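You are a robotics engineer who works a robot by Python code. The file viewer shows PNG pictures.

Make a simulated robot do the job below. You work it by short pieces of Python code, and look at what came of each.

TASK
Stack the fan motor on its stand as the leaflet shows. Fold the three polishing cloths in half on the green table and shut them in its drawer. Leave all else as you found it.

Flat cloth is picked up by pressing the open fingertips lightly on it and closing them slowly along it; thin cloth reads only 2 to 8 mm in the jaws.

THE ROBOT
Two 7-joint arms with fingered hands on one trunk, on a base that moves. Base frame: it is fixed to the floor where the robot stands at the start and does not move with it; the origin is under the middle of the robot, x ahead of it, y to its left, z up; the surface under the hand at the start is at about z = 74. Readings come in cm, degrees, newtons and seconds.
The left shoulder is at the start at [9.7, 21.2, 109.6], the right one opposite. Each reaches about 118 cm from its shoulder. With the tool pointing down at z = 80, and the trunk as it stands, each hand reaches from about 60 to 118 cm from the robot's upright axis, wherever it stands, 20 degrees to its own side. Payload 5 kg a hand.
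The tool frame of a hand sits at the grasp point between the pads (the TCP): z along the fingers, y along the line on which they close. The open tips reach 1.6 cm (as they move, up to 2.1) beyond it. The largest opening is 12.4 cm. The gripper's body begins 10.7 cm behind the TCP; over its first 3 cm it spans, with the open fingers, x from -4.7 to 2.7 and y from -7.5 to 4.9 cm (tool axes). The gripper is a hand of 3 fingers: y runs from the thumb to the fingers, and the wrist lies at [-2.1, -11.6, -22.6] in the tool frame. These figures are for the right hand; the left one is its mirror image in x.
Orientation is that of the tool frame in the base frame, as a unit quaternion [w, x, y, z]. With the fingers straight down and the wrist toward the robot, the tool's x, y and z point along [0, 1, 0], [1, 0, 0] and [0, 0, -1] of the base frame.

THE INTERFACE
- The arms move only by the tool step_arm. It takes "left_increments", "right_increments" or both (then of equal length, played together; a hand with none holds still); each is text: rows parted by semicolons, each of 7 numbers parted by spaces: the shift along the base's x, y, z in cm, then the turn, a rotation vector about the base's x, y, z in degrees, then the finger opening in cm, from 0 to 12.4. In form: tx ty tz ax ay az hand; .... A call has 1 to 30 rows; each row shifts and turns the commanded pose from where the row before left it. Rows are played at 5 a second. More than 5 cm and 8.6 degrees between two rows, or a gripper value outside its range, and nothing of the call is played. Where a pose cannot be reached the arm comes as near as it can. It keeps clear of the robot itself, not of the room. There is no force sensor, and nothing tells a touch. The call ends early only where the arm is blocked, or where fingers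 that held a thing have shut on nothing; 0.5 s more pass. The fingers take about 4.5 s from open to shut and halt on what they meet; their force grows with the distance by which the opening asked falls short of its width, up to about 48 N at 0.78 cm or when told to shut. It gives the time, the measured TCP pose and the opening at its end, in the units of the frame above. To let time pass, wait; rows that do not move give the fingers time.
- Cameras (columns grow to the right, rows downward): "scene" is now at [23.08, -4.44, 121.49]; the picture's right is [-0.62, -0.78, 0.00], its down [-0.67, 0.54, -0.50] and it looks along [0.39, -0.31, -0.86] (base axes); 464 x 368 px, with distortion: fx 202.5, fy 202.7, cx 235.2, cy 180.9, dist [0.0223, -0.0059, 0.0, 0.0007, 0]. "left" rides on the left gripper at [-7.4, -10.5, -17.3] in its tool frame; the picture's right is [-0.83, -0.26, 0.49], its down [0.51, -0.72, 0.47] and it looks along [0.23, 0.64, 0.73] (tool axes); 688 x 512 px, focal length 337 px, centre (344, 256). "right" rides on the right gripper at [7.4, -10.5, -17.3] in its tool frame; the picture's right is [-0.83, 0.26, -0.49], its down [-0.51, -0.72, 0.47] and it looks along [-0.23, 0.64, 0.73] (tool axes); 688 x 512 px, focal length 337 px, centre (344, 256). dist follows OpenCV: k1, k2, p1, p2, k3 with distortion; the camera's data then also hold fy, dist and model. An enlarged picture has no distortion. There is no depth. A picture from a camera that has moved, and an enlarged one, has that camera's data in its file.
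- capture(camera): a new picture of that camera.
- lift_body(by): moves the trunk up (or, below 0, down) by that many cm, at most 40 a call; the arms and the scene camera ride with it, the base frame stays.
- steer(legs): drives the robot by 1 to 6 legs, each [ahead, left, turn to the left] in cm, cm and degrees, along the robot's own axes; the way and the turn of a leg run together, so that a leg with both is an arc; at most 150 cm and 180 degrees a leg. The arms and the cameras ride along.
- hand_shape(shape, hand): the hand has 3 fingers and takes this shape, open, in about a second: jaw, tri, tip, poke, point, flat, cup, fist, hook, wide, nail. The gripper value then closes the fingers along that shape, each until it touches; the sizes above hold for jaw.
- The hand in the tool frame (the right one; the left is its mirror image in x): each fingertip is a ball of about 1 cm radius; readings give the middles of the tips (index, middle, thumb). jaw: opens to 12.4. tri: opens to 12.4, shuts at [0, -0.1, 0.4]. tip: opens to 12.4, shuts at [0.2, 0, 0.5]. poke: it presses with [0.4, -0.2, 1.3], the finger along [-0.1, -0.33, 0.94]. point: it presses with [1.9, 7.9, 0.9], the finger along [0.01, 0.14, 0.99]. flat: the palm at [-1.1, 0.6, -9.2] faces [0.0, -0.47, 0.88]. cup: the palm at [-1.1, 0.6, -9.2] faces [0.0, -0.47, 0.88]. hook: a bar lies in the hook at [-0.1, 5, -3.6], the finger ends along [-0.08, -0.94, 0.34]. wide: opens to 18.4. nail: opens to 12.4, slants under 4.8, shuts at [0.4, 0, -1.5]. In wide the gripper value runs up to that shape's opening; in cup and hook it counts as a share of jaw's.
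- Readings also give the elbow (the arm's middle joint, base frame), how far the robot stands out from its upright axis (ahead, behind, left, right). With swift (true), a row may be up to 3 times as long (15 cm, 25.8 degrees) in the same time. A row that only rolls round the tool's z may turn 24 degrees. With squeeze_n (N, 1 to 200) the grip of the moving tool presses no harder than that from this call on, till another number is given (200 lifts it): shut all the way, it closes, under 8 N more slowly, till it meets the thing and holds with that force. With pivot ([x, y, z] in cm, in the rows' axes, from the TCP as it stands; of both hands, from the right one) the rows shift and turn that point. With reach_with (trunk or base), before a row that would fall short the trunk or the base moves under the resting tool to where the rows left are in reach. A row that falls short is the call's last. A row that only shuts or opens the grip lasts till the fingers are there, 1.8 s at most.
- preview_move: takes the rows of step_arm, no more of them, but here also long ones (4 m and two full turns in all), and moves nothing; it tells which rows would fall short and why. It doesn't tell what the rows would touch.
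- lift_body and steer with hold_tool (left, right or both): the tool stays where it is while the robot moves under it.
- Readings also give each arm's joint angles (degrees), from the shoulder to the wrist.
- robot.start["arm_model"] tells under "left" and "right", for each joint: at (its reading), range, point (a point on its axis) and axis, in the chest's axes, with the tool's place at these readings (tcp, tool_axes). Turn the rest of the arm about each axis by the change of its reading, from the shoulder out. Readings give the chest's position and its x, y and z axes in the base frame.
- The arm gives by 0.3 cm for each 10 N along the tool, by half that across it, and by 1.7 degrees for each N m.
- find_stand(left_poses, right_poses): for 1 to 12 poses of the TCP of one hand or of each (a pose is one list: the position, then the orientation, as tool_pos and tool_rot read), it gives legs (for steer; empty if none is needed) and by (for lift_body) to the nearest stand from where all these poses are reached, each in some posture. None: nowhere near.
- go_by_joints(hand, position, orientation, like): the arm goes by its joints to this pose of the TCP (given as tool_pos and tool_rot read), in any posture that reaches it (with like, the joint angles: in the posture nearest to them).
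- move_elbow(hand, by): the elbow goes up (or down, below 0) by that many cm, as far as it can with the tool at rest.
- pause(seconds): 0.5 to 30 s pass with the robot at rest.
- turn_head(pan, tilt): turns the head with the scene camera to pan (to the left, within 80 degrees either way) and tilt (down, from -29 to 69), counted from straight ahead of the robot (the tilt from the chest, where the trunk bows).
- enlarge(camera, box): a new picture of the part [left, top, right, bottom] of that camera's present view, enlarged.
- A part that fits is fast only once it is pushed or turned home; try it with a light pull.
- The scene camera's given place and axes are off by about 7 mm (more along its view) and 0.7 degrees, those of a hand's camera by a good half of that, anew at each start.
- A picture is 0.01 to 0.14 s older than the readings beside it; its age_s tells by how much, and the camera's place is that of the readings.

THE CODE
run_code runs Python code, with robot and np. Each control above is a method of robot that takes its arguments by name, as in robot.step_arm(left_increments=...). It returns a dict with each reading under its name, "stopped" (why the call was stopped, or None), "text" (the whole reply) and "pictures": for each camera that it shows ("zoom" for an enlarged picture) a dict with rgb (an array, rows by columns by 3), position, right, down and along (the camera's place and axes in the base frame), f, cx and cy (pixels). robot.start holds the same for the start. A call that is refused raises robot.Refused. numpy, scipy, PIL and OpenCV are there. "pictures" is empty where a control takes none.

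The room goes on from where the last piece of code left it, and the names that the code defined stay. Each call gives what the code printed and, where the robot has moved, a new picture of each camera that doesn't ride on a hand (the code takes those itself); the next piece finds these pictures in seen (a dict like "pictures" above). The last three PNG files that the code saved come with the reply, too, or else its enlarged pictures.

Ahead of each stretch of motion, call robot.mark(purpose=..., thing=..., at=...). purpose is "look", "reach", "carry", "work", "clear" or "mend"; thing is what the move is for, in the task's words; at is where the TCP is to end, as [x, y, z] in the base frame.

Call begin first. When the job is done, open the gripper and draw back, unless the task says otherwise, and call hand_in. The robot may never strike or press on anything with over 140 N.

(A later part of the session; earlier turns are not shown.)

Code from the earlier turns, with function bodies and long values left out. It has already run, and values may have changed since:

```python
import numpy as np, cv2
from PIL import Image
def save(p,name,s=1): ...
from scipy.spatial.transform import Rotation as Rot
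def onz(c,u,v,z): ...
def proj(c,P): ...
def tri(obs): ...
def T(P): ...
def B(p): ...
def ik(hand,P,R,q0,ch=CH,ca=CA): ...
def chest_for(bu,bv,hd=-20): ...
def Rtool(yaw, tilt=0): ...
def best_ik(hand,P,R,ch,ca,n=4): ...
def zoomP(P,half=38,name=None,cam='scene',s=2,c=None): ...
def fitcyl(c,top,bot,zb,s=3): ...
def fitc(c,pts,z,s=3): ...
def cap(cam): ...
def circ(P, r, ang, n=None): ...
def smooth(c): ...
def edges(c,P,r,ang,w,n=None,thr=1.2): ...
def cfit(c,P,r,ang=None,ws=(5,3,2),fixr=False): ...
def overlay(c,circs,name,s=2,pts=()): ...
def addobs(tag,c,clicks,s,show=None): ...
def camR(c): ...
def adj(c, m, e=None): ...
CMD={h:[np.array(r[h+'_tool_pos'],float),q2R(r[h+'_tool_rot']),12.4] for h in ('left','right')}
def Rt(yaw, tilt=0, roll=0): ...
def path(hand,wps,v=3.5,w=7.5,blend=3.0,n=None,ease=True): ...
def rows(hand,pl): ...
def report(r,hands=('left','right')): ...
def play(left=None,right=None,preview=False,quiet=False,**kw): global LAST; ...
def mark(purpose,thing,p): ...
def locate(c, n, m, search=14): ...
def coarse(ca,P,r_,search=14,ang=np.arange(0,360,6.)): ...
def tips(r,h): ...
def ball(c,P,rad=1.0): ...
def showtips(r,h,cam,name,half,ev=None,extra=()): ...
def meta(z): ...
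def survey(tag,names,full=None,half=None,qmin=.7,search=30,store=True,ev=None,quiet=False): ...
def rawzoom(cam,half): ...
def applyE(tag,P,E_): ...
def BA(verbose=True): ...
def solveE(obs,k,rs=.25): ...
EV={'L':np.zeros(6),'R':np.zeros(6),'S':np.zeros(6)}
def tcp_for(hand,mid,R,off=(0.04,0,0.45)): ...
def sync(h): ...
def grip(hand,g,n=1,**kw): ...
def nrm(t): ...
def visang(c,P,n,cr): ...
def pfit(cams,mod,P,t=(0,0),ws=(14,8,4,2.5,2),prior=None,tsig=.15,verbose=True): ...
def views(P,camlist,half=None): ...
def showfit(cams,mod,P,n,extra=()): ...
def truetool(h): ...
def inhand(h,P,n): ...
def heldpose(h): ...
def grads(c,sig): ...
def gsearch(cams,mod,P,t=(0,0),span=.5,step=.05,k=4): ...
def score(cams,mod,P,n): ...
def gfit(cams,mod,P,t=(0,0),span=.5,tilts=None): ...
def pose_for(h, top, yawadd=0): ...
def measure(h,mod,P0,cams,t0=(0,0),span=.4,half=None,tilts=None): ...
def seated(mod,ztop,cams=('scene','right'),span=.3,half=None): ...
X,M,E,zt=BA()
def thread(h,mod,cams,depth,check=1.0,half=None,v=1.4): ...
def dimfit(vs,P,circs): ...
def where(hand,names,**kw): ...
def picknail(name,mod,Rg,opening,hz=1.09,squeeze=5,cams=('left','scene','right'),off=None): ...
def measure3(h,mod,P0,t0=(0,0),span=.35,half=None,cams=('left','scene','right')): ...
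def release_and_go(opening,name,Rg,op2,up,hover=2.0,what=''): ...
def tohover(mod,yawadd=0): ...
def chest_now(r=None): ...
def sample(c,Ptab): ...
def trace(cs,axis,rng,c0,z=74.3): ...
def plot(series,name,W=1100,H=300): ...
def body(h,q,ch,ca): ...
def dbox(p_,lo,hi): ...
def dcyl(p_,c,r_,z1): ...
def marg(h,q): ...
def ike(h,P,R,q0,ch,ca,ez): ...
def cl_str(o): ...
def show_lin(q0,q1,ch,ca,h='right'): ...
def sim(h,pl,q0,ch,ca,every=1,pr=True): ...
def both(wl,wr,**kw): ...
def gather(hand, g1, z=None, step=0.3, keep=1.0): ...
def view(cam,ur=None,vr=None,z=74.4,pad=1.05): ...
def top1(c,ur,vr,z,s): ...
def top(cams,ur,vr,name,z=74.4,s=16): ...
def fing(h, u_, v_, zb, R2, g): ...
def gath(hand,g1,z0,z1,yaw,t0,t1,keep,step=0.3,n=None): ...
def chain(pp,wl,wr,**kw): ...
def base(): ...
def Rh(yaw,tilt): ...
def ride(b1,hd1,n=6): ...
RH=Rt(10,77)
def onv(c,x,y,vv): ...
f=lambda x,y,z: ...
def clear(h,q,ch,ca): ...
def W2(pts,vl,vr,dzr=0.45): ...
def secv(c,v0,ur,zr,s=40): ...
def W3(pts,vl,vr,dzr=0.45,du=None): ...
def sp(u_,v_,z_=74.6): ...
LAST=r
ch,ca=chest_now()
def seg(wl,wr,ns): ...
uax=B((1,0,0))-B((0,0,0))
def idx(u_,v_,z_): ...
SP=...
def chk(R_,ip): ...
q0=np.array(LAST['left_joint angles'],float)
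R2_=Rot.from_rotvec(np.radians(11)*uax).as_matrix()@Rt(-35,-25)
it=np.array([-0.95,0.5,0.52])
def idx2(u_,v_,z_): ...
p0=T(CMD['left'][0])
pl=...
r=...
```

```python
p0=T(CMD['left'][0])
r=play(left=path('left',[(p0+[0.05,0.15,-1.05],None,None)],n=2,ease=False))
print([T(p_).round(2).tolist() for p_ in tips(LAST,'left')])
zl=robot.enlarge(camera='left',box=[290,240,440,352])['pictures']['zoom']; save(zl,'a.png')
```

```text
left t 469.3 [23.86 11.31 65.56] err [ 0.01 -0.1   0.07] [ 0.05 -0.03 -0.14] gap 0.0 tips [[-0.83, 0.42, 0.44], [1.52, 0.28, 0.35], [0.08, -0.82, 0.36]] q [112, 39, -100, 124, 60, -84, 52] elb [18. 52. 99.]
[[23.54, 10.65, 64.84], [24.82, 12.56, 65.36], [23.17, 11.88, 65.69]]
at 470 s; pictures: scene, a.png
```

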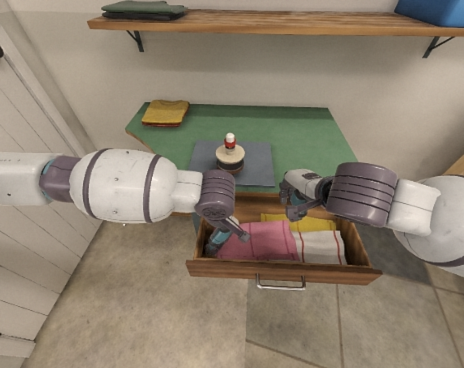

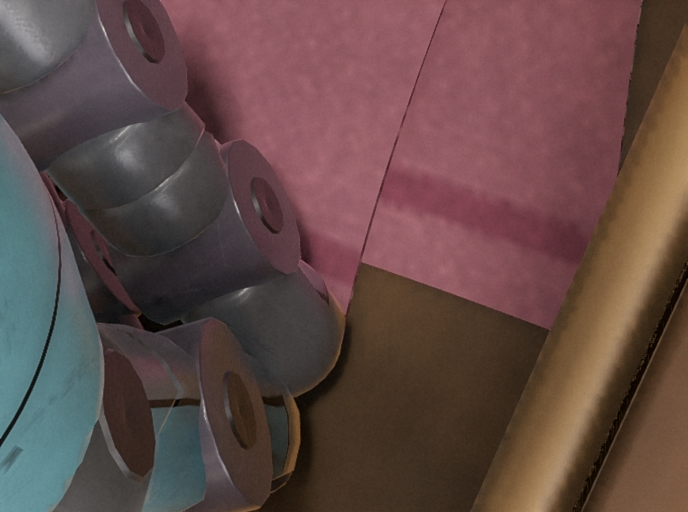

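```python
p0=T(CMD['left'][0])
r=play(left=path('left',[(p0+[-1.0,-0.1,0.04],None,None)],n=3,ease=False))
print([T(p_).round(2).tolist() for p_ in tips(LAST,'left')])
top(['scene','left','right'],(18,30),(2,17),'c.png',z=64.1,s=30)
zl=robot.enlarge(camera='left',box=[290,240,440,352])['pictures']['zoom']; save(zl,'a.png')
```

```text
left t 472.5 [22.85 11.25 65.53] err [-0.   -0.06 -0.  ] [-0.09 -0.04 -0.  ] gap 0.0 tips [[-0.8, 0.4, 0.48], [1.55, 0.35, 0.33], [0.2, -0.59, 0.23]] q [111, 39, -100, 125, 59, -85, 53] elb [18. 52. 99.]
[[22.52, 10.63, 64.8], [23.88, 12.48, 65.31], [22.45, 11.76, 65.67]]
at 475 s; pictures: scene, c.png, a.png
```

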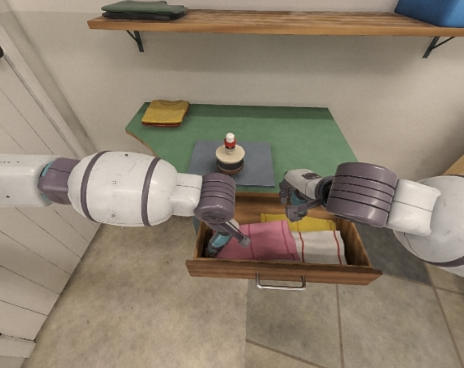

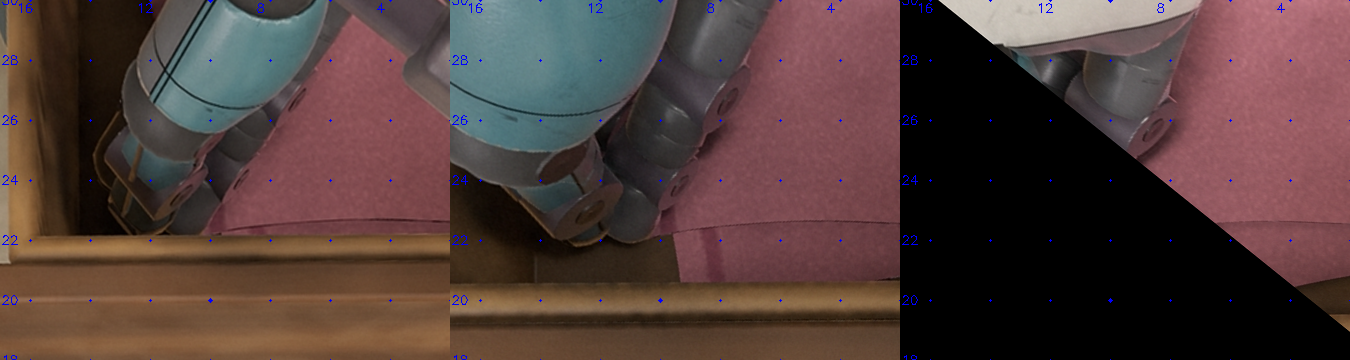

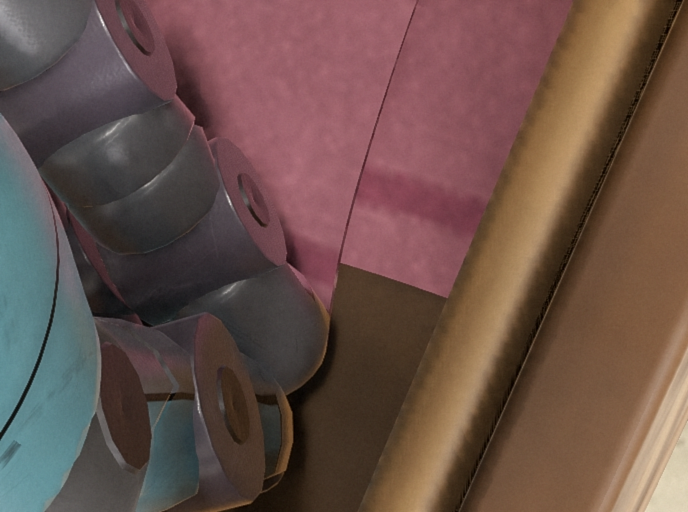

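```python
p0=T(CMD['left'][0])
pl=path('left',[(p0+[-0.65,-0.15,0],None,None)],n=2,ease=False)
sv=CMD['left']; CMD['left']=list(pl[-1])
pl+=path('left',[(p0+[-0.5,-0.2,1.5],None,None),(p0+[2.5,-1,6],Rt(-20,-20),None),((29,9.5,77),Rt(-10,-14),None)],v=1.6,w=5,blend=0.8)
CMD['left']=sv
sim('left',pl,LAST['left_joint angles'],ch,ca,pr=False); r=play(left=pl,preview=True)
if 'every row is in reach' in r['text']:
    r=play(left=pl[:2],quiet=True); mark('clear','pink polishing cloth',(29,9.5,77)); r=play(left=pl[2:])
    top(['scene','left','right'],(18,38),(-18,17),'c.png',z=64.3,s=13)
    cl=view('left'); cr=view('right')
    Image.fromarray(np.concatenate([cl['rgb'],cr['rgb']],1)).save('a.png')
    z=adj(zoomP(B((28,0,66)),60,'b.png',cam='scene'),M['S'],EV['S'])
```

```text
left {'shelf': (42.9, 'hand'), 'wall': (64.6, 'hand'), 'motor': (7.6, 'hand'), 'table': (8.1, 'hand'), 'drawer': (0.1, 'thumb')} [115.  45. -89. 131.  57. -84.  75.] e0.0
13 every row is in reach
left fingertips at the last pose, as now bent (base frame): [[30.3, -1.9, 76.4], [31.4, 0.2, 76.5], [30.0, -0.6, 76.9]]
left t 480.0 [28.99  9.41 76.99] err [-0.01 -0.09 -0.01] [ 0.13 -0.03  0.09] gap 0.0 tips [[-0.85, 0.58, 0.52], [1.48, 0.47, 0.5], [0.2, -0.78, 0.16]] q [115, 45, -89, 131, 57, -84, 76] elb [ 16.  56. 103.]
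at 480 s; pictures: scene, c.png, a.png, b.png
```

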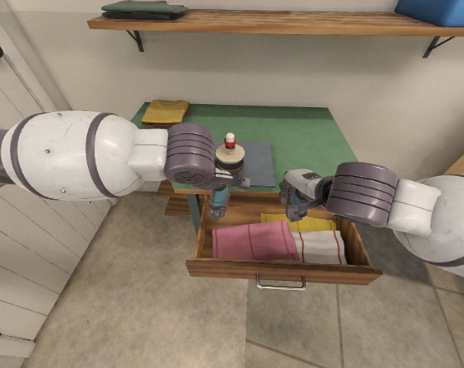

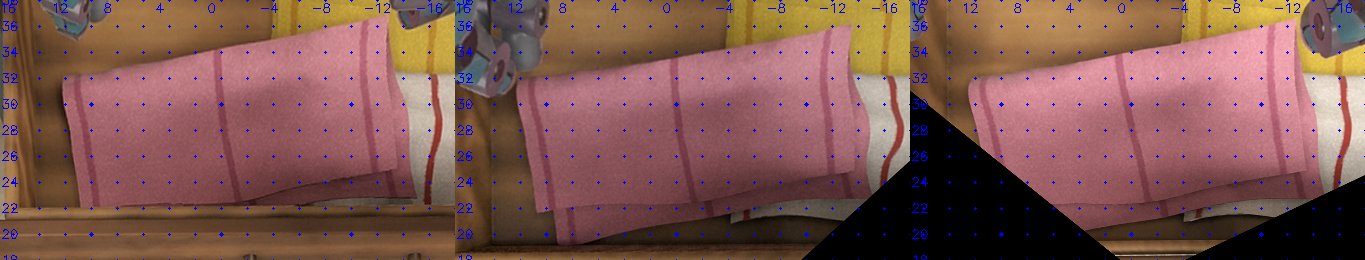

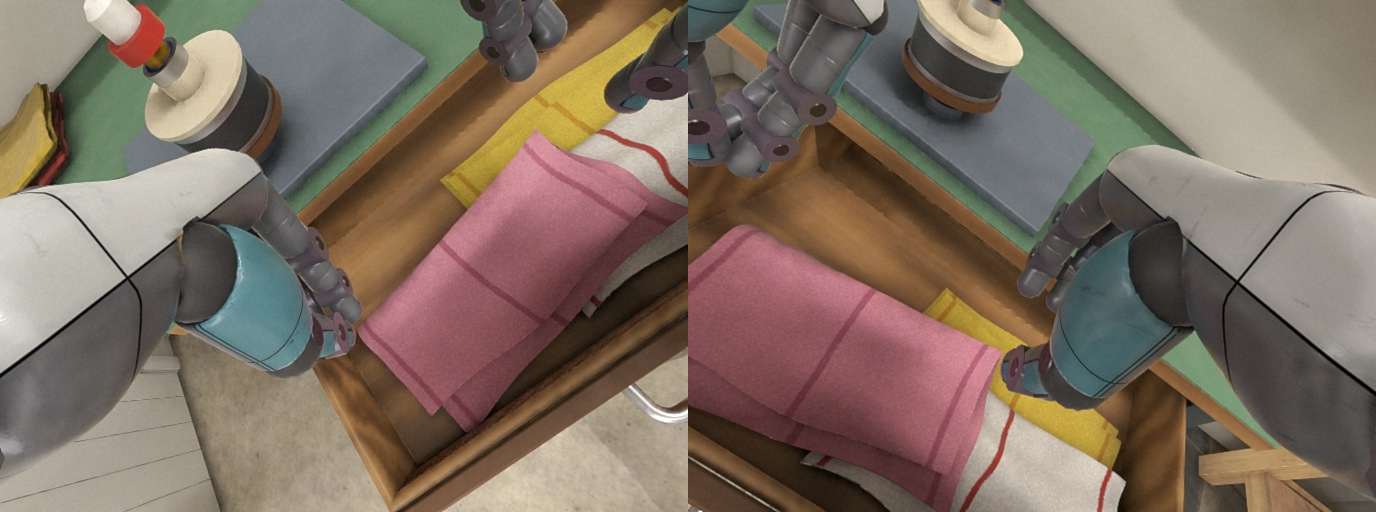

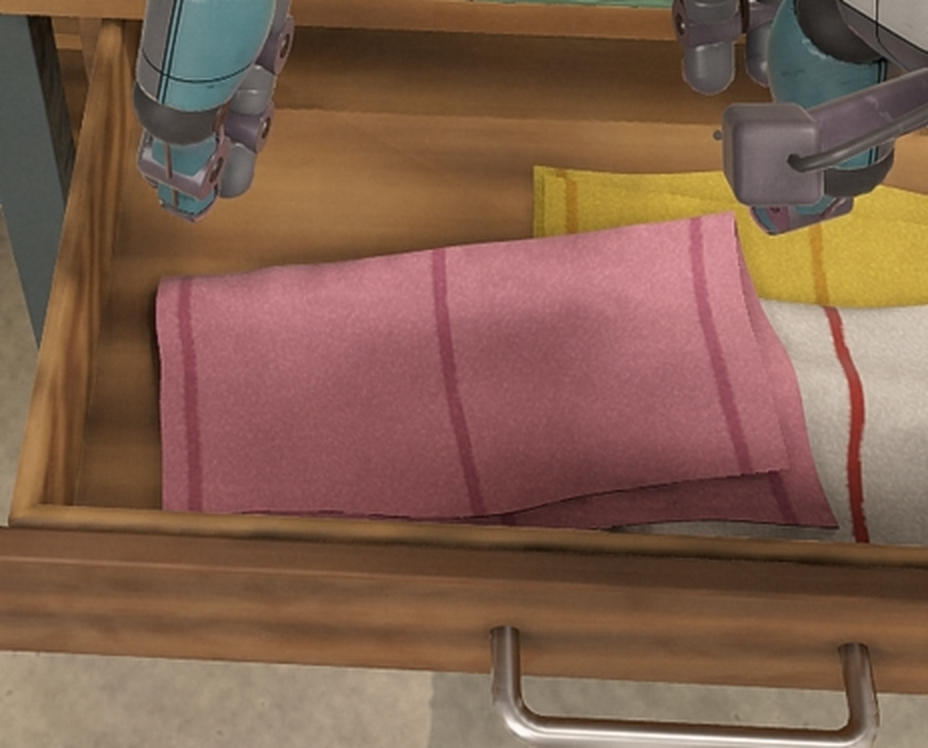

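```python
zl=view('left',(28,37),(-16,-6),68); zr=view('right',(28,37),(-16,-6),68)
zs=adj(zoomP(B((33,-11,68)),22,None,cam='scene'),M['S'],EV['S'])
Image.fromarray(np.concatenate([zl['rgb'],zr['rgb']],1)).save('a.png'); save(zs,'b.png',2)
for nm,ob in dict(cc=[(z,735/2,213/2),(cl,535,130),(cr,313,349)],cs=[(z,695/2,217/2),(cl,528,144),(cr,297,343)],cm=[(z,438/2,249/2),(cl,443,240),(cr,870-688,290)]).items():
    P,e=tri(ob); print(nm,T(P),e)
```

```text
cc [ 34.71 -11.75  67.54] [0.21, 0.03, 0.2]
cs [33.52 -9.84 68.86] [0.09, 0.06, 0.1]
cm [31.92  0.42 67.95] [0.11, 0.23, 0.21]
at 480 s; pictures: a.png, b.png
```

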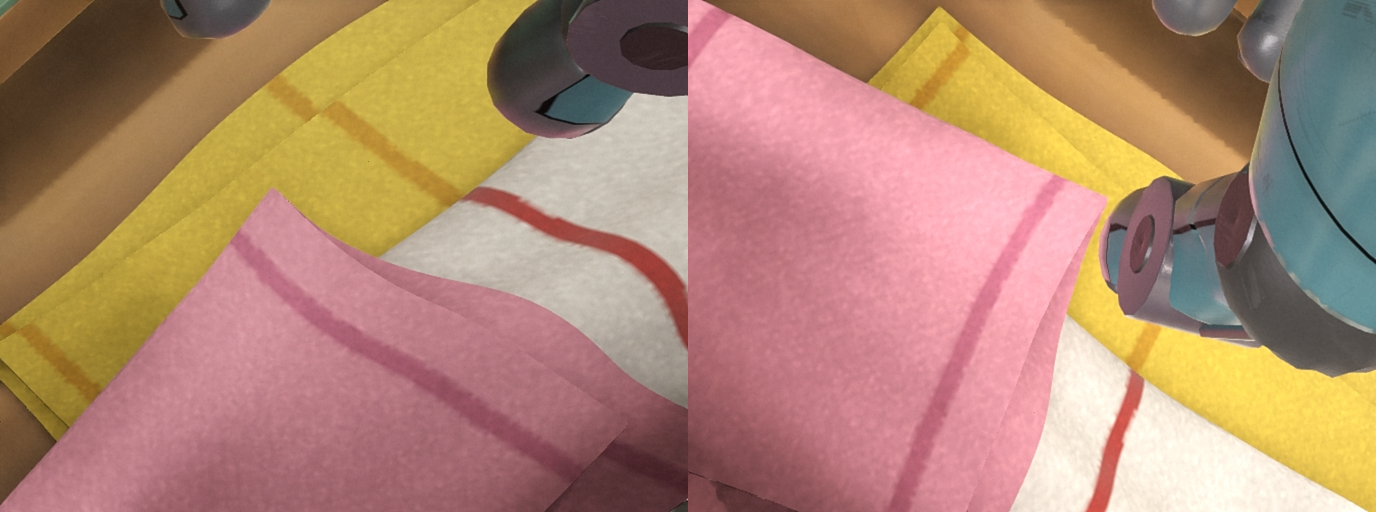

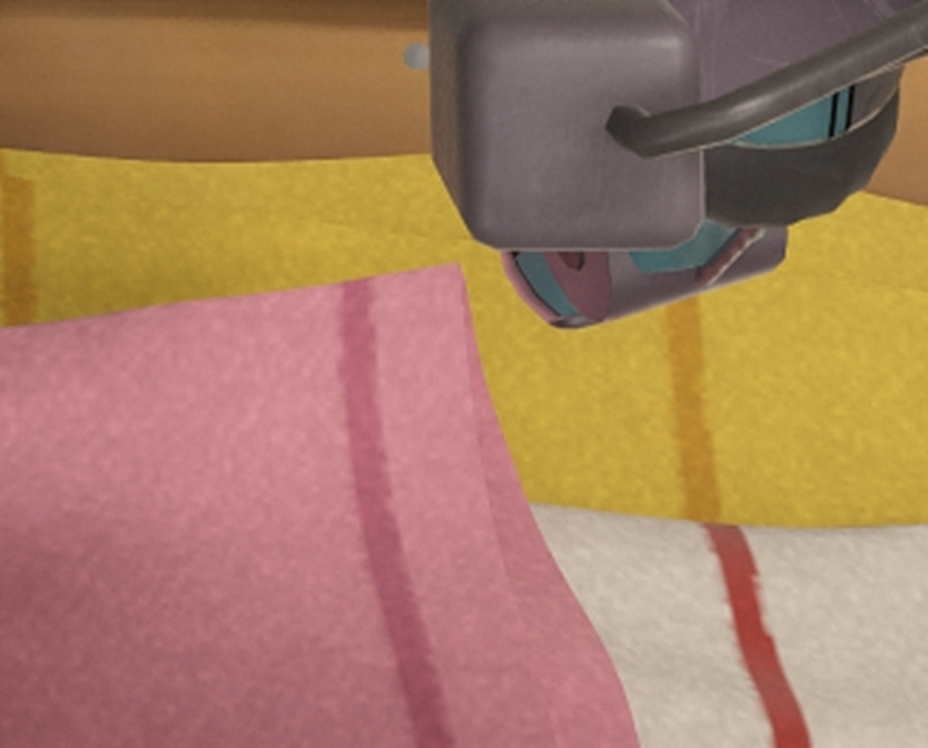

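```python
ch2,ca2=chest_for(-44,2.2,1.3-20); ch2[2]=LAST['chest position'][2]
ride((-44,2.2),1.3,n=3)
sv=[x for x in CMD['right']]
CMD['right']=[B(T(sv[0])+[-15.7,-0.3,0]),sv[1],sv[2]]
wr=[((15.5,-10,77.5),Rt(10,38),3.0),((11.2,-8.8,73.5),Rt(10,66),2.6),((10.5,-8.2,67.5),RH,2.6),((14.1,-8.1,67.3),RH,2.6),((39.2,-7.7,67.3),RH,0)]
pl=path('right',wr,v=3,blend=1.5)
CMD['right']=sv
sim('right',pl,LAST['right_joint angles'],ch2,ca2,every=2);
```

```text
[-28.   2.] [29.  9. 77.] s 43 w 65 m 8 t 9 d 10 || [ 31. -10.  79.] s 42 w 65 m 16 t 11 d 13
[-36.   2.] [21.  9. 77.] s 50 w 72 m 16 t 15 d 10 || [ 24. -10.  79.] s 49 w 72 m 22 t 16 d 11
[-44.   2.] [13.  9. 77.] s 57 w 80 m 23 t 22 d 9 || [ 16. -10.  79.] s 56 w 80 m 28 t 23 d 11
r 0 [ 16. -10.  78.] [88, 59, -66, 142, 28, -81, 69] e0.0 el [-10. -57.  94.] s 57 w 81 m 29 t 24 d 11
r 2 [ 16. -10.  78.] [90, 62, -79, 142, 6, -72, 79] e2.5 el [-12. -59.  95.] s 57 w 81 m 28 t 23 d 9
r 4 [ 15. -10.  77.] [90, 63, -94, 142, -27, -72, 95] e2.3 el [-13. -59.  95.] s 61 w 84 m 31 t 25 d 8
r 6 [13. -9. 75.] [83, 61, -101, 141, -54, -79, 102] e0.0 el [-14. -58.  91.] s 66 w 89 m 36 t 29 d 9
r 8 [11. -9. 73.] [77, 57, -105, 132, -77, -86, 109] e0.0 el [-15. -56.  87.] s 71 w 92 m 38 t 32 d 10
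r 10 [11. -8. 68.] [74, 51, -107, 120, -89, -92, 116] e0.0 el [-14. -53.  83.] s 74 w 93 m 39 t 32 d 9
r 12 [17. -8. 67.] [77, 50, -104, 115, -84, -89, 120] e0.0 el [-12. -52.  83.] s 70 w 87 m 33 t 27 d 4
r 14 [23. -8. 67.] [80, 48, -102, 110, -81, -85, 123] e0.0 el [-10. -51.  84.] s 65 w 81 m 28 t 21 d -2
r 16 [29. -8. 67.] [83, 46, -100, 104, -78, -81, 126] e0.0 el [ -7. -50.  84.] s 60 w 75 m 23 t 15 d -4
r 18 [35. -8. 67.] [85, 43, -99, 98, -76, -78, 130] e0.0 el [ -5. -48.  85.] s 56 w 69 m 18 t 9 d -4
r 20 [39. -8. 67.] [87, 41, -98, 92, -74, -75, 133] e0.0 el [ -3. -46.  85.] s 52 w 65 m 15 t 5 d -4
at 480 s; pictures: none, as the robot has not moved
```

```python
mark('reach','drawer',(14.1,-8.1,67.3))
r=robot.steer(legs=[[-19,0,0]]); LAST=r; sync('left'); sync('right'); print(r['stopped']); base(); report(r)
top(['scene'],(8,44),(-36,20),'a.png',z=67.5,s=14)
ch,ca=chest_now()
wr=[((12.2,-9.8,75),Rt(10,32),3.0),((10.8,-8.6,70.5),Rt(10,62),2.6),((10.5,-8.2,67.5),RH,2.6)]
pl=path('right',wr,v=3,blend=1.5)
sim('right',pl,LAST['right_joint angles'],ch,ca,every=2); r=play(right=pl,preview=True)
```

```text
None
base [-47.48   2.15   0.  ] 1.3000000000000007 [-39.15   2.27 110.53]
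left t 482.2 [10.07  9.07 76.95] err [0. 0. 0.] [0. 0. 0.] gap 0.0 tips [[-0.85, 0.51, 0.46], [1.48, 0.47, 0.5], [0.2, -0.78, 0.16]] q [115, 45, -89, 131, 57, -84, 76] elb [ -3.  56. 103.]
right t 482.2 [ 12.61 -10.4   78.49] err [0. 0. 0.] [0. 0. 0.] gap 3.31 tips [[0.93, 2.71, 0.57], [-1.54, 2.79, 0.52], [-0.03, -2.89, 0.42]] q [89, 58, -66, 140, 34, -83, 68] elb [-13. -57.  94.]
r 0 [ 13. -10.  78.] [87, 59, -66, 142, 28, -81, 69] e0.0 el [-13. -57.  93.] s 60 w 84 m 31 t 26 d 11
r 2 [ 12. -10.  76.] [85, 61, -77, 142, 3, -73, 79] e1.8 el [-16. -58.  93.] s 62 w 85 m 32 t 26 d 8
r 4 [ 12. -10.  74.] [80, 62, -86, 142, -28, -72, 91] e0.6 el [-18. -59.  91.] s 66 w 88 m 35 t 29 d 8
r 6 [11. -9. 72.] [72, 60, -90, 137, -54, -74, 100] e0.0 el [-20. -58.  87.] s 69 w 91 m 37 t 31 d 9
r 8 [11. -8. 70.] [68, 56, -93, 127, -77, -79, 110] e0.0 el [-20. -56.  84.] s 73 w 92 m 39 t 32 d 9
r 10 [10. -8. 68.] [66, 51, -95, 118, -90, -84, 118] e0.0 el [-20. -54.  81.] s 75 w 93 m 40 t 33 d 10
11 right hand would fall short: row 3 (row 3: joint 4 at its end (1 is at the shoulder); short by 0.4 cm and 4.0 degrees; another posture of the arm reaches the last pose; with reach_with the robot looks for a place from which the rows are in reach)
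right fingertips at the last pose, as now bent (base frame): [[8.2, -10.6, 70.0], [7.8, -13.0, 70.1], [6.7, -11.2, 64.6]]
at 482 s; pictures: scene, a.png
```

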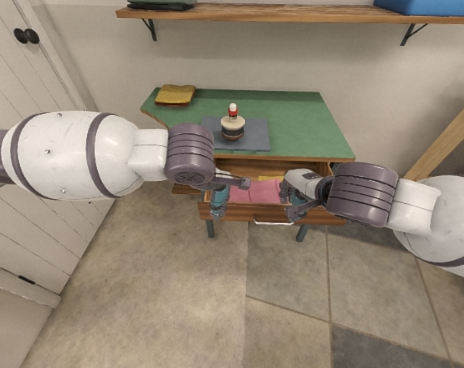

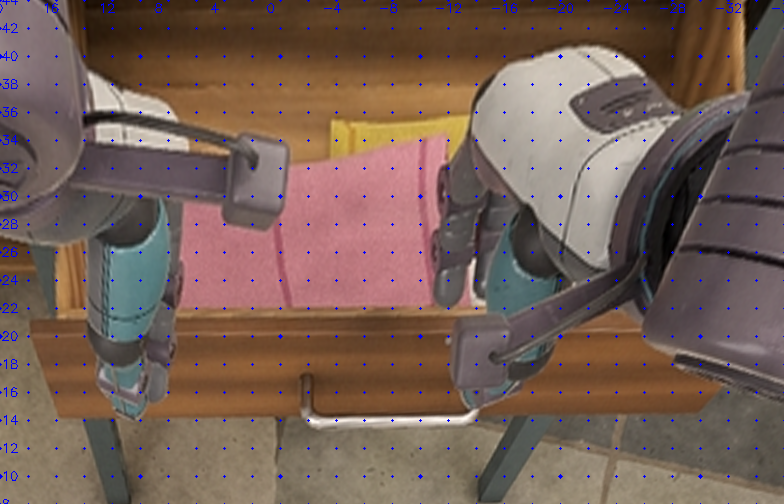

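```python
RH2=Rt(4,77)
for wr in ([((15.5,-8.5,77),Rt(2,22),3.0),((15.5,-7.8,75.5),Rt(0,42),2.8),((11.3,-8,72),Rt(3,66),2.6),((10.5,-8.1,67.5),RH2,2.6)],):
    pl=path('right',wr,v=3,blend=1.5)
    sim('right',pl,LAST['right_joint angles'],ch,ca,every=1); r=play(right=pl,preview=True)
    for P_,R_,g_ in pl:
        t3=[T(P_+R_@np.array(x)) for x in ((0,g_/2+1,0.5),(0,-g_/2-1,0.3),(0,g_/2+2.6,-2.5))]
        print('bar %.1f panel %.1f'%(min(np.hypot(p[0]-13.95,p[2]-67.5)-1.6 for p in t3),min(dbox(p,[17.2,-32,63],[19.4,17,71.8])-1.2 for p in t3)),end='; ')
```

```text
r 0 [ 13. -10.  78.] [88, 57, -66, 141, 28, -83, 70] e0.0 el [-13. -57.  93.] s 59 w 83 m 31 t 26 d 11
r 1 [14. -9. 78.] [85, 55, -68, 141, 16, -85, 74] e0.0 el [-12. -56.  91.] s 59 w 83 m 30 t 25 d 10
r 2 [15. -9. 77.] [83, 53, -70, 141, 4, -86, 78] e0.0 el [-13. -55.  89.] s 59 w 83 m 30 t 25 d 10
r 3 [16. -8. 76.] [79, 53, -73, 141, -9, -86, 80] e0.0 el [-14. -54.  87.] s 60 w 84 m 30 t 26 d 9
r 4 [16. -8. 76.] [76, 52, -76, 140, -22, -85, 83] e0.0 el [-15. -54.  85.] s 62 w 85 m 31 t 26 d 8
r 5 [15. -8. 75.] [73, 52, -79, 139, -35, -84, 87] e0.0 el [-16. -54.  84.] s 64 w 86 m 32 t 27 d 8
r 6 [14. -8. 74.] [70, 52, -83, 137, -49, -83, 92] e0.0 el [-18. -54.  83.] s 66 w 88 m 34 t 29 d 8
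r 7 [13. -8. 73.] [67, 52, -86, 134, -62, -83, 97] e0.0 el [-19. -54.  82.] s 69 w 90 m 36 t 30 d 8
r 8 [11. -8. 72.] [65, 52, -88, 129, -74, -84, 102] e0.0 el [-20. -54.  81.] s 71 w 92 m 38 t 32 d 9
r 9 [11. -8. 69.] [64, 50, -91, 122, -84, -86, 109] e0.0 el [-21. -53.  80.] s 74 w 93 m 39 t 33 d 10
r 10 [10. -8. 68.] [63, 49, -92, 118, -89, -88, 112] e0.0 el [-21. -52.  79.] s 75 w 94 m 39 t 33 d 10
11 every row is in reach
right fingertips at the last pose, as now bent (base frame): [[8.3, -10.6, 70.0], [7.6, -13.0, 70.1], [6.7, -11.1, 64.6]]
bar 9.0 panel 5.2; bar 7.8 panel 4.8; bar 6.7 panel 4.5; bar 5.9 panel 3.7; bar 5.1 panel 3.0; bar 4.2 panel 2.7; bar 3.2 panel 2.9; bar 2.5 panel 3.0; bar 2.2 panel 3.6; bar 2.1 panel 4.1; bar 1.6 panel 4.5;
at 482 s; pictures: scene
```

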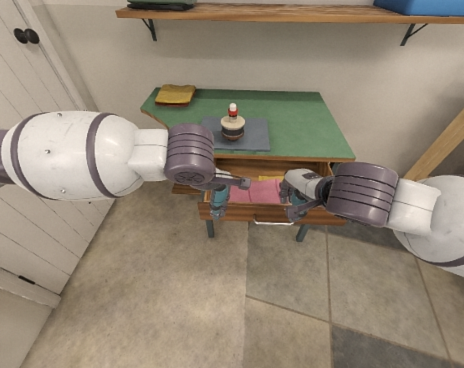

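```python
pll=path('left',[((9.5,17,78),Rt(-12,-14),6.0)],n=len(pl))
sim('left',pll,LAST['left_joint angles'],ch,ca,pr=False)
print([round(float(np.linalg.norm((a[0]+a[1]@np.array([-7.6,-11.5,-18.2]))-(b[0]+b[1]@np.array([7.6,-11.5,-18.2])))),1) for a,b in zip(pll,pl)])
r=play(left=pll,right=pl,preview=True)
```

```text
left {'shelf': (59.8, 'hand'), 'wall': (83.5, 'hand'), 'motor': (26.5, 'hand'), 'table': (25.2, 'hand'), 'drawer': (9.4, 'hand')} [116.  57. -89. 134.  60. -79.  66.] e0.0
[9.0, 9.7, 11.1, 14.0, 17.1, 20.7, 25.1, 29.5, 34.0, 39.2, 41.8]
11 every row is in reach
left fingertips at the last pose, as now bent (base frame): [[14.6, 11.8, 77.5], [15.8, 13.9, 77.5], [14.1, 13.4, 78.1]]
right fingertips at the last pose, as now bent (base frame): [[8.3, -10.6, 70.0], [7.6, -13.0, 70.1], [6.7, -11.1, 64.6]]
at 482 s; pictures: scene
```

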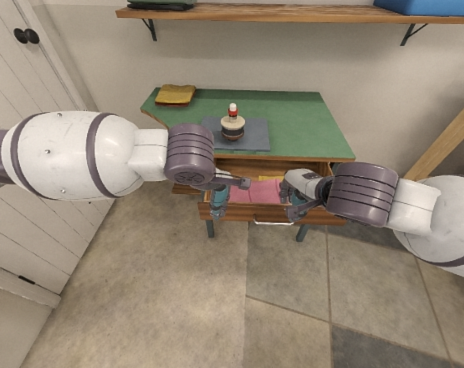

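```python
r=play(left=pll,right=pl)
print([T(p_).round(2).tolist() for p_ in tips(LAST,'right')])
cl=view('left'); cr=view('right')
Image.fromarray(np.concatenate([cl['rgb'],cr['rgb']],1)).save('a.png')
z=adj(zoomP(B((14,-8,67.5)),30,'b.png',cam='scene'),M['S'],EV['S'])
for c_ in (cl,cr): print(proj(c_,np.array([B((13.95,-2.5,67.5)),B((13.95,-8,67.5)),B((13.95,-13.5,67.5))])).round())
print(proj(z,np.array([B((13.95,-2.5,67.5)),B((13.95,-8,67.5)),B((13.95,-13.5,67.5))])).round()*2)
```

```text
left t 484.8 [ 9.47 17.08 78.1 ] err [-0.03  0.08  0.1 ] [ 0.1   0.28 -0.02] gap 5.4 tips [[-0.88, 3.78, 0.47], [1.48, 3.79, 0.58], [0.01, -3.92, 0.27]] q [115, 57, -88, 133, 60, -79, 66] elb [-10.  62. 104.]
right t 484.8 [10.39 -8.04 67.5 ] err [-0.11  0.06  0.  ] [ 0.22  0.15 -0.11] gap 2.63 tips [[0.83, 2.31, 0.52], [-1.6, 2.33, 0.45], [-0.01, -2.39, 0.41]] q [61, 49, -90, 118, -89, -87, 112] elb [-22. -52.  78.]
[[11.36, -7.15, 69.63], [11.46, -9.58, 69.66], [10.24, -8.05, 65.08]]
[[522. 155.]
 [573. 110.]
 [626.  63.]]
[[262. 289.]
 [330. 325.]
 [393. 357.]]
[[170. 340.]
 [436. 352.]
 [704. 366.]]
at 485 s; pictures: scene, a.png, b.png
```

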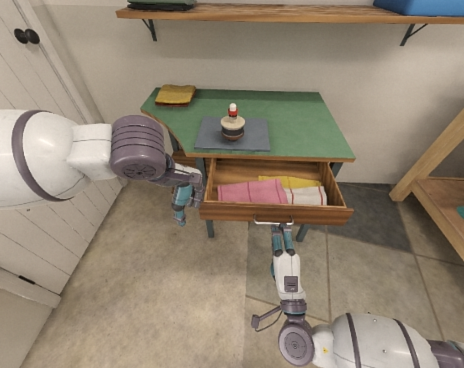

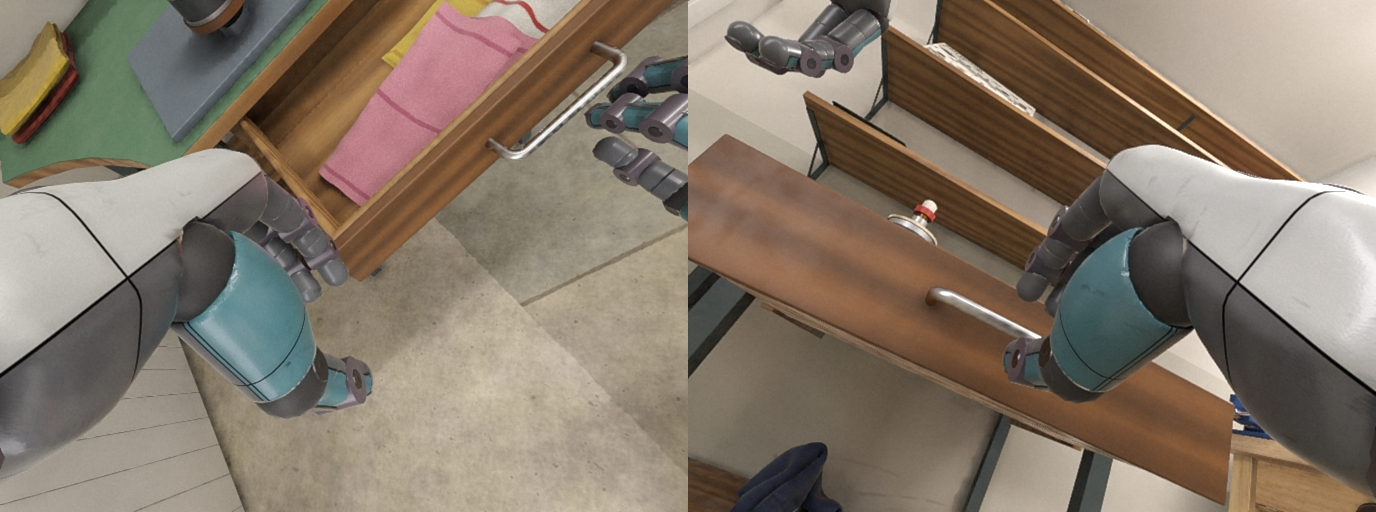

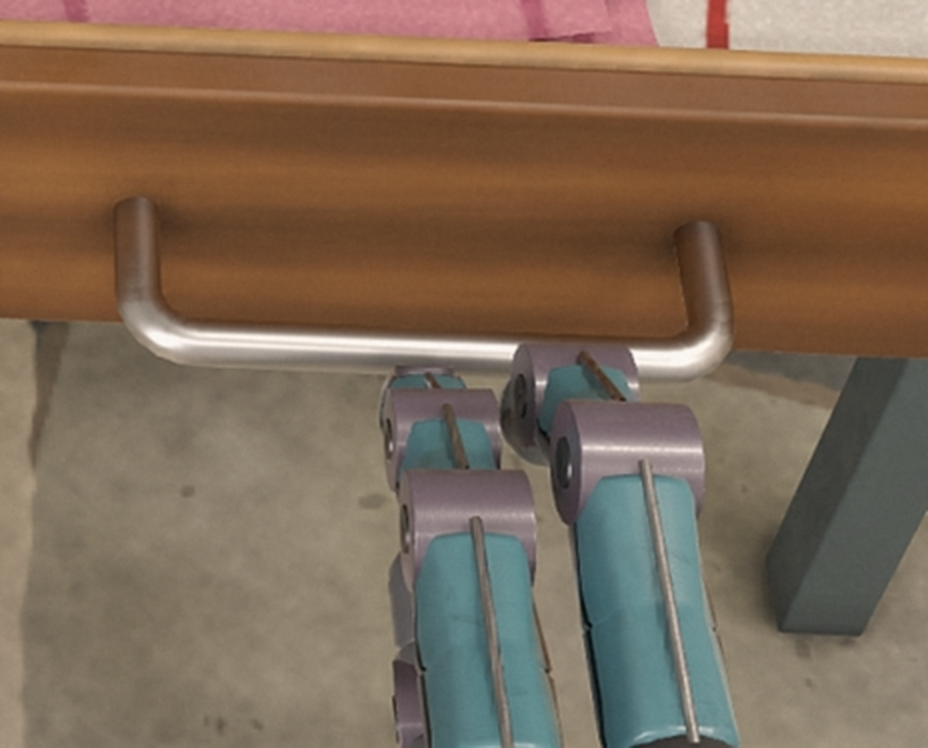

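```python
r=play(right=path('right',[((13.75,-8.1,67.2),None,None)],v=1.2))
r=grip('right',0,n=2,squeeze_n=40)
print([T(p_).round(2).tolist() for p_ in tips(LAST,'right')])
zl=view('left',(10,19),(-16,0),67.5); zr=robot.enlarge(camera='right',box=[240,230,440,380])['pictures']['zoom']
Image.fromarray(np.concatenate([zl['rgb'],zr['rgb'][:512]],1)).save('a.png') if zl['rgb'].shape[0]==zr['rgb'][:512].shape[0] else (save(zl,'a.png'),save(zr,'b.png'))
```

```text
right t 486.2 [13.68 -8.13 67.23] err [-0.07 -0.03  0.03] [ 0.18  0.09 -0.05] gap 2.63 tips [[0.83, 2.31, 0.52], [-1.6, 2.33, 0.45], [-0.01, -2.39, 0.41]] q [64, 48, -89, 115, -87, -85, 114] elb [-20. -51.  79.]
right t 488.0 [13.61 -8.2  67.22] err [-0.14 -0.1   0.02] [0.25 0.16 0.12] gap 0.54 tips [[1.01, 1.35, 0.45], [-1.55, 1.41, 0.53], [0.08, -0.77, 0.38]] q [64, 48, -89, 115, -87, -85, 114] elb [-20. -52.  79.]
[[14.29, -7.14, 68.44], [14.56, -9.69, 68.47], [13.8, -8.1, 66.38]]
at 488 s; pictures: scene, a.png
```

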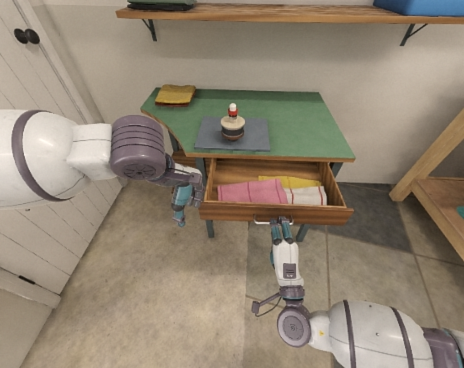

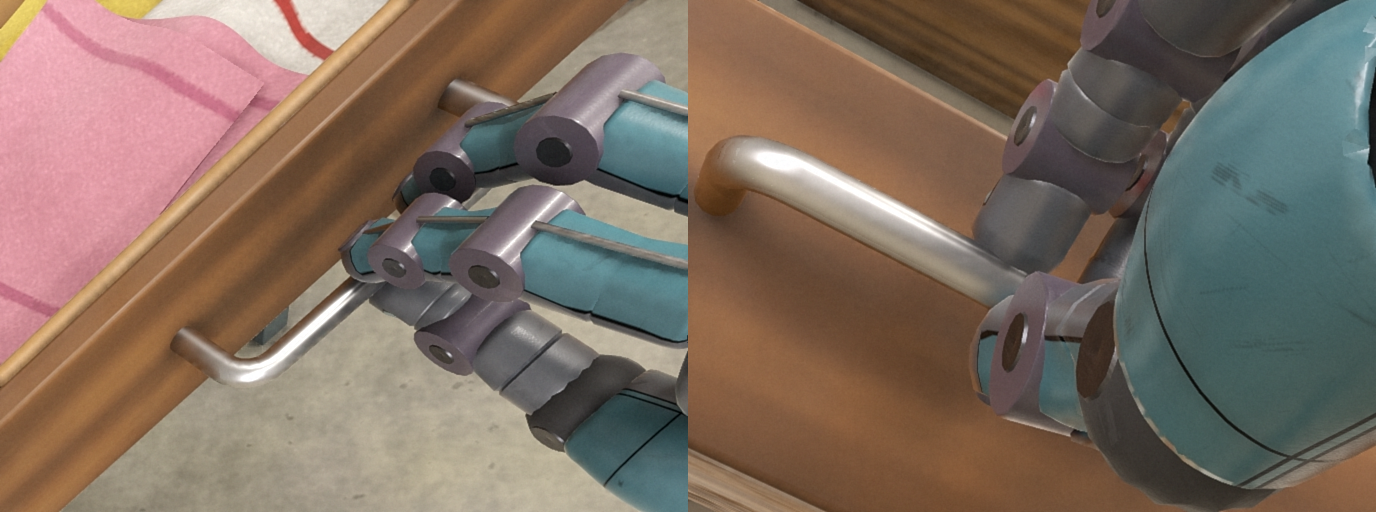

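```python
mark('work','drawer',(38.9,-7.7,67.2))
pl=path('right',[((27.75,-7.88,67.2),None,None)],v=1.5)
r=play(right=pl,preview=True)
if 'every row is in reach' in r['text']:
    r=play(right=pl)
    zl=view('left',(24,42),(-30,16),68); save(zl,'a.png')
    z=adj(zoomP(B((33,-8,69)),80,'b.png',cam='scene'),M['S'],EV['S'])
```

```text
11 every row is in reach
right fingertips at the last pose, as now bent (base frame): [[24.2, -16.1, 68.5], [23.6, -18.6, 68.6], [23.4, -16.8, 66.4]]
right t 490.7 [27.04 -7.9  67.44] err [-0.71 -0.02  0.24] [ 0.17 -0.09  0.01] gap 0.5 tips [[0.8, 1.3, 0.42], [-1.6, 1.24, 0.48], [-0.15, -0.24, 0.04]] q [71, 43, -84, 103, -80, -77, 120] elb [-14. -48.  79.]
at 491 s; pictures: scene, a.png, b.png
```

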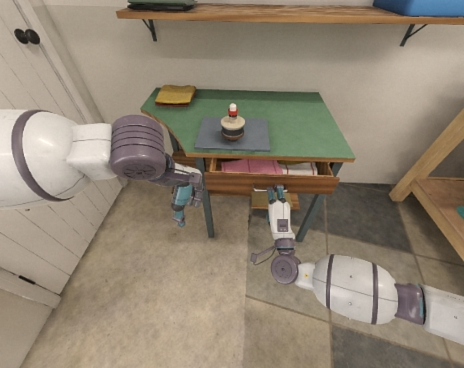

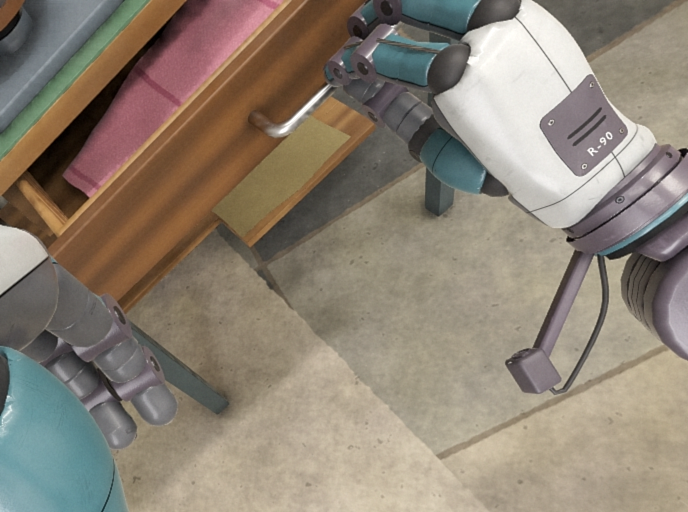

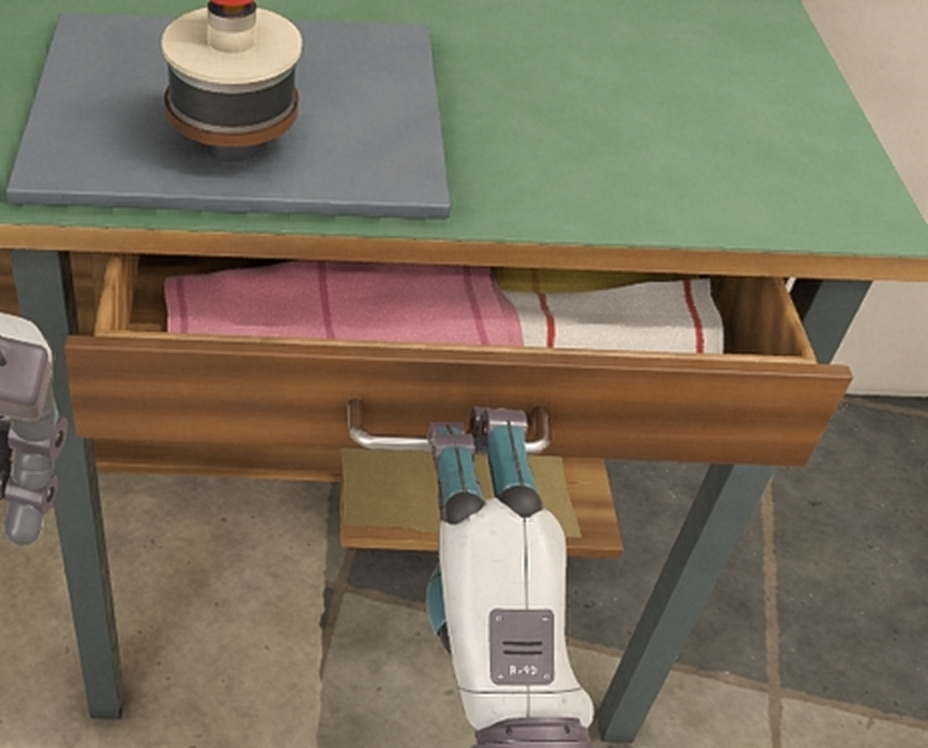

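```python
P,e=tri([(z,355/2,404/2),(zl,256,120)]); print('post base',T(P),e)
P,e=tri([(z,362/2,440/2),(zl,278,131)]); print('bar corner',T(P),e)
print(T(onz(z,400/2,442/2,67.5)))
zr=robot.enlarge(camera='right',box=[240,230,440,380])['pictures']['zoom']; save(zr,'a.png')
zl2=view('left',(24,31),(-13,-2),67.5); save(zl2,'b.png')
```

```text
post base [30.87 -1.75 67.32] [0.2, 0.2]
bar corner [28.78 -2.23 66.63] [0.1, 0.1]
[27.85 -4.54 67.5 ]
at 491 s; pictures: a.png, b.png
```

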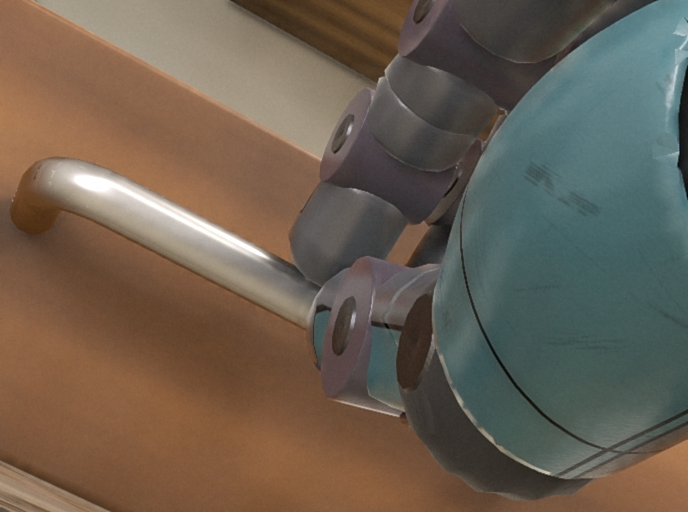

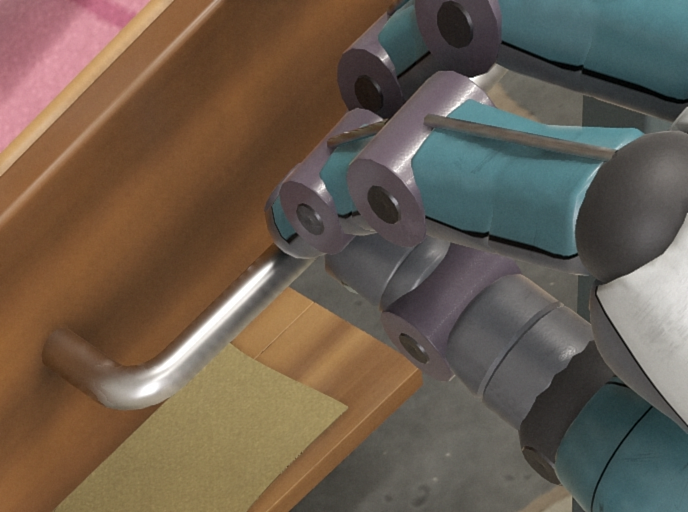

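```python
pl=path('right',[((37.0,-7.72,67.2),None,None)],v=1.5,ease=False)
sv=CMD['right']; CMD['right']=list(pl[-1]); pl+=path('right',[((38.2,-7.7,67.2),None,None)],n=2,ease=False); CMD['right']=list(pl[-1]); pl+=path('right',[((39.35,-7.68,67.2),None,None)],n=3,ease=False); CMD['right']=sv
r=play(right=pl,preview=True)
if 'every row is in reach' in r['text']:
    r=play(right=pl)
    zl=view('left',(36,44),(-30,16),68); save(zl,'a.png')
    z=adj(zoomP(B((41,-8,69)),80,'b.png',cam='scene'),M['S'],EV['S'])
    print([T(p_).round(2).tolist() for p_ in tips(LAST,'right')])
```

```text
12 every row is in reach
right fingertips at the last pose, as now bent (base frame): [[35.1, -20.1, 68.4], [34.5, -22.4, 68.4], [34.2, -20.8, 67.0]]
right t 493.4 [38.15 -7.71 67.46] err [-1.2  -0.03  0.26] [ 0.17 -0.09  0.01] gap 0.58 tips [[0.8, 1.3, 0.42], [-1.49, 1.4, 0.42], [-0.13, -0.3, 0.1]] q [77, 37, -82, 89, -77, -70, 126] elb [-10. -44.  79.]
[[38.79, -6.86, 68.64], [38.97, -9.15, 68.73], [38.19, -7.83, 67.14]]
at 493 s; pictures: scene, a.png, b.png
```

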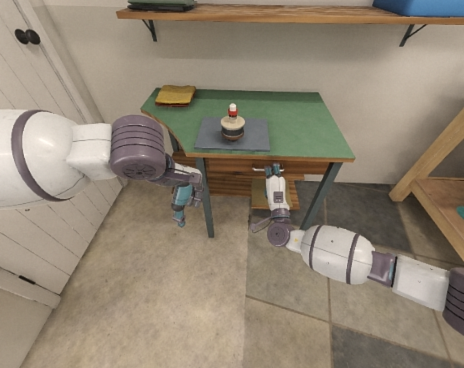

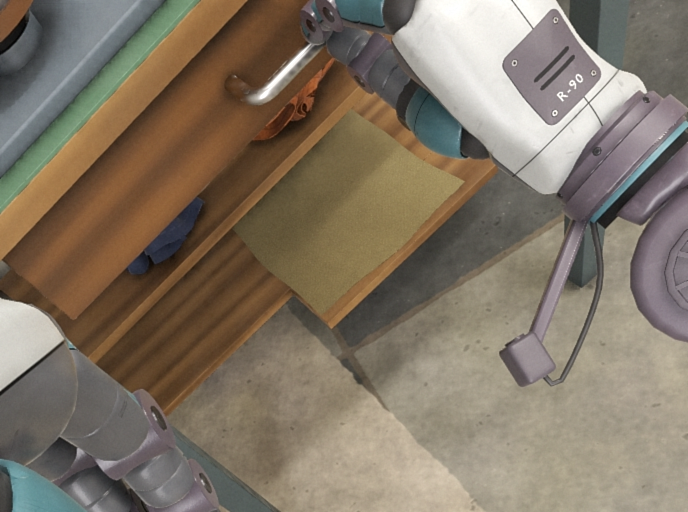

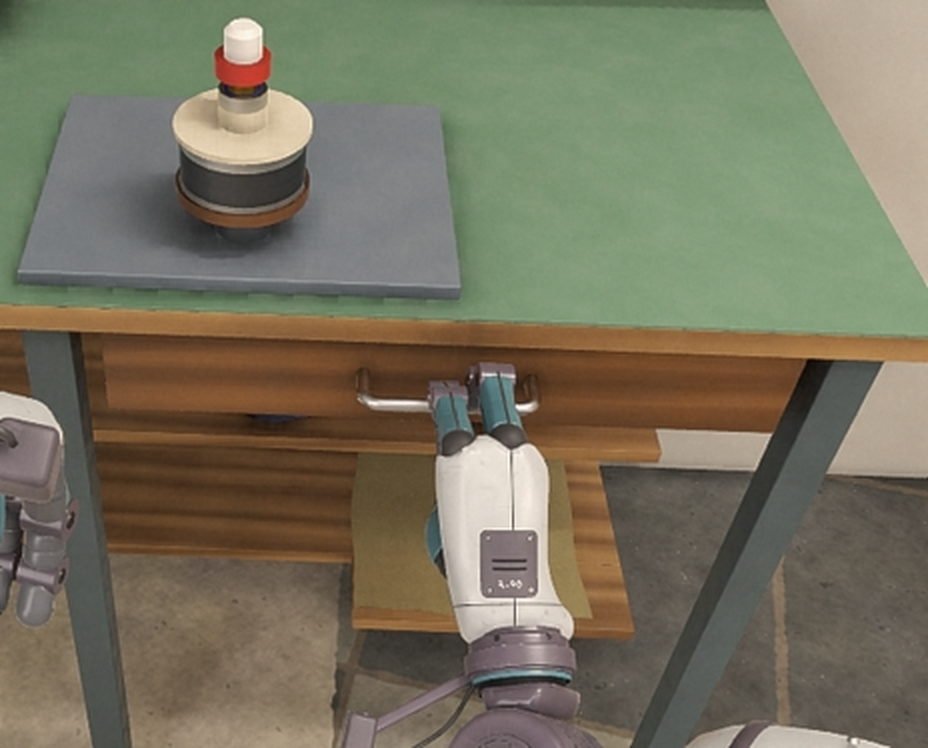

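```python
P,e=tri([(z,364/2,374/2),(zl,235,85)]); print('post base',T(P),e)
print('bar',T(onz(z,400/2,405/2,67.5)),T(onz(zl,283,79,67.5)))
```

```text
post base [41.94 -1.78 67.23] [0.14, 0.14]
bar [38.73 -4.19 67.5 ] [38.52 -3.65 67.5 ]
at 493 s; pictures: none, as the robot has not moved
```

```python
r=play(right=path('right',[((39.72,-7.68,67.2),None,None)],n=1,ease=False))
print([T(p_).round(2).tolist() for p_ in tips(LAST,'right')])
zl=view('left',(36,44),(-30,16),68); save(zl,'a.png')
```

```text
right t 493.8 [38.18 -7.66 67.47] err [-1.54  0.02  0.27] [0.16 0.02 0.13] gap 0.58 tips [[0.8, 1.3, 0.42], [-1.49, 1.4, 0.42], [-0.25, -0.42, 0.09]] q [77, 37, -82, 89, -77, -70, 126] elb [-10. -44.  79.]
[[38.83, -6.82, 68.64], [39.01, -9.1, 68.74], [38.19, -7.91, 67.04]]
at 494 s; pictures: scene, a.png
```

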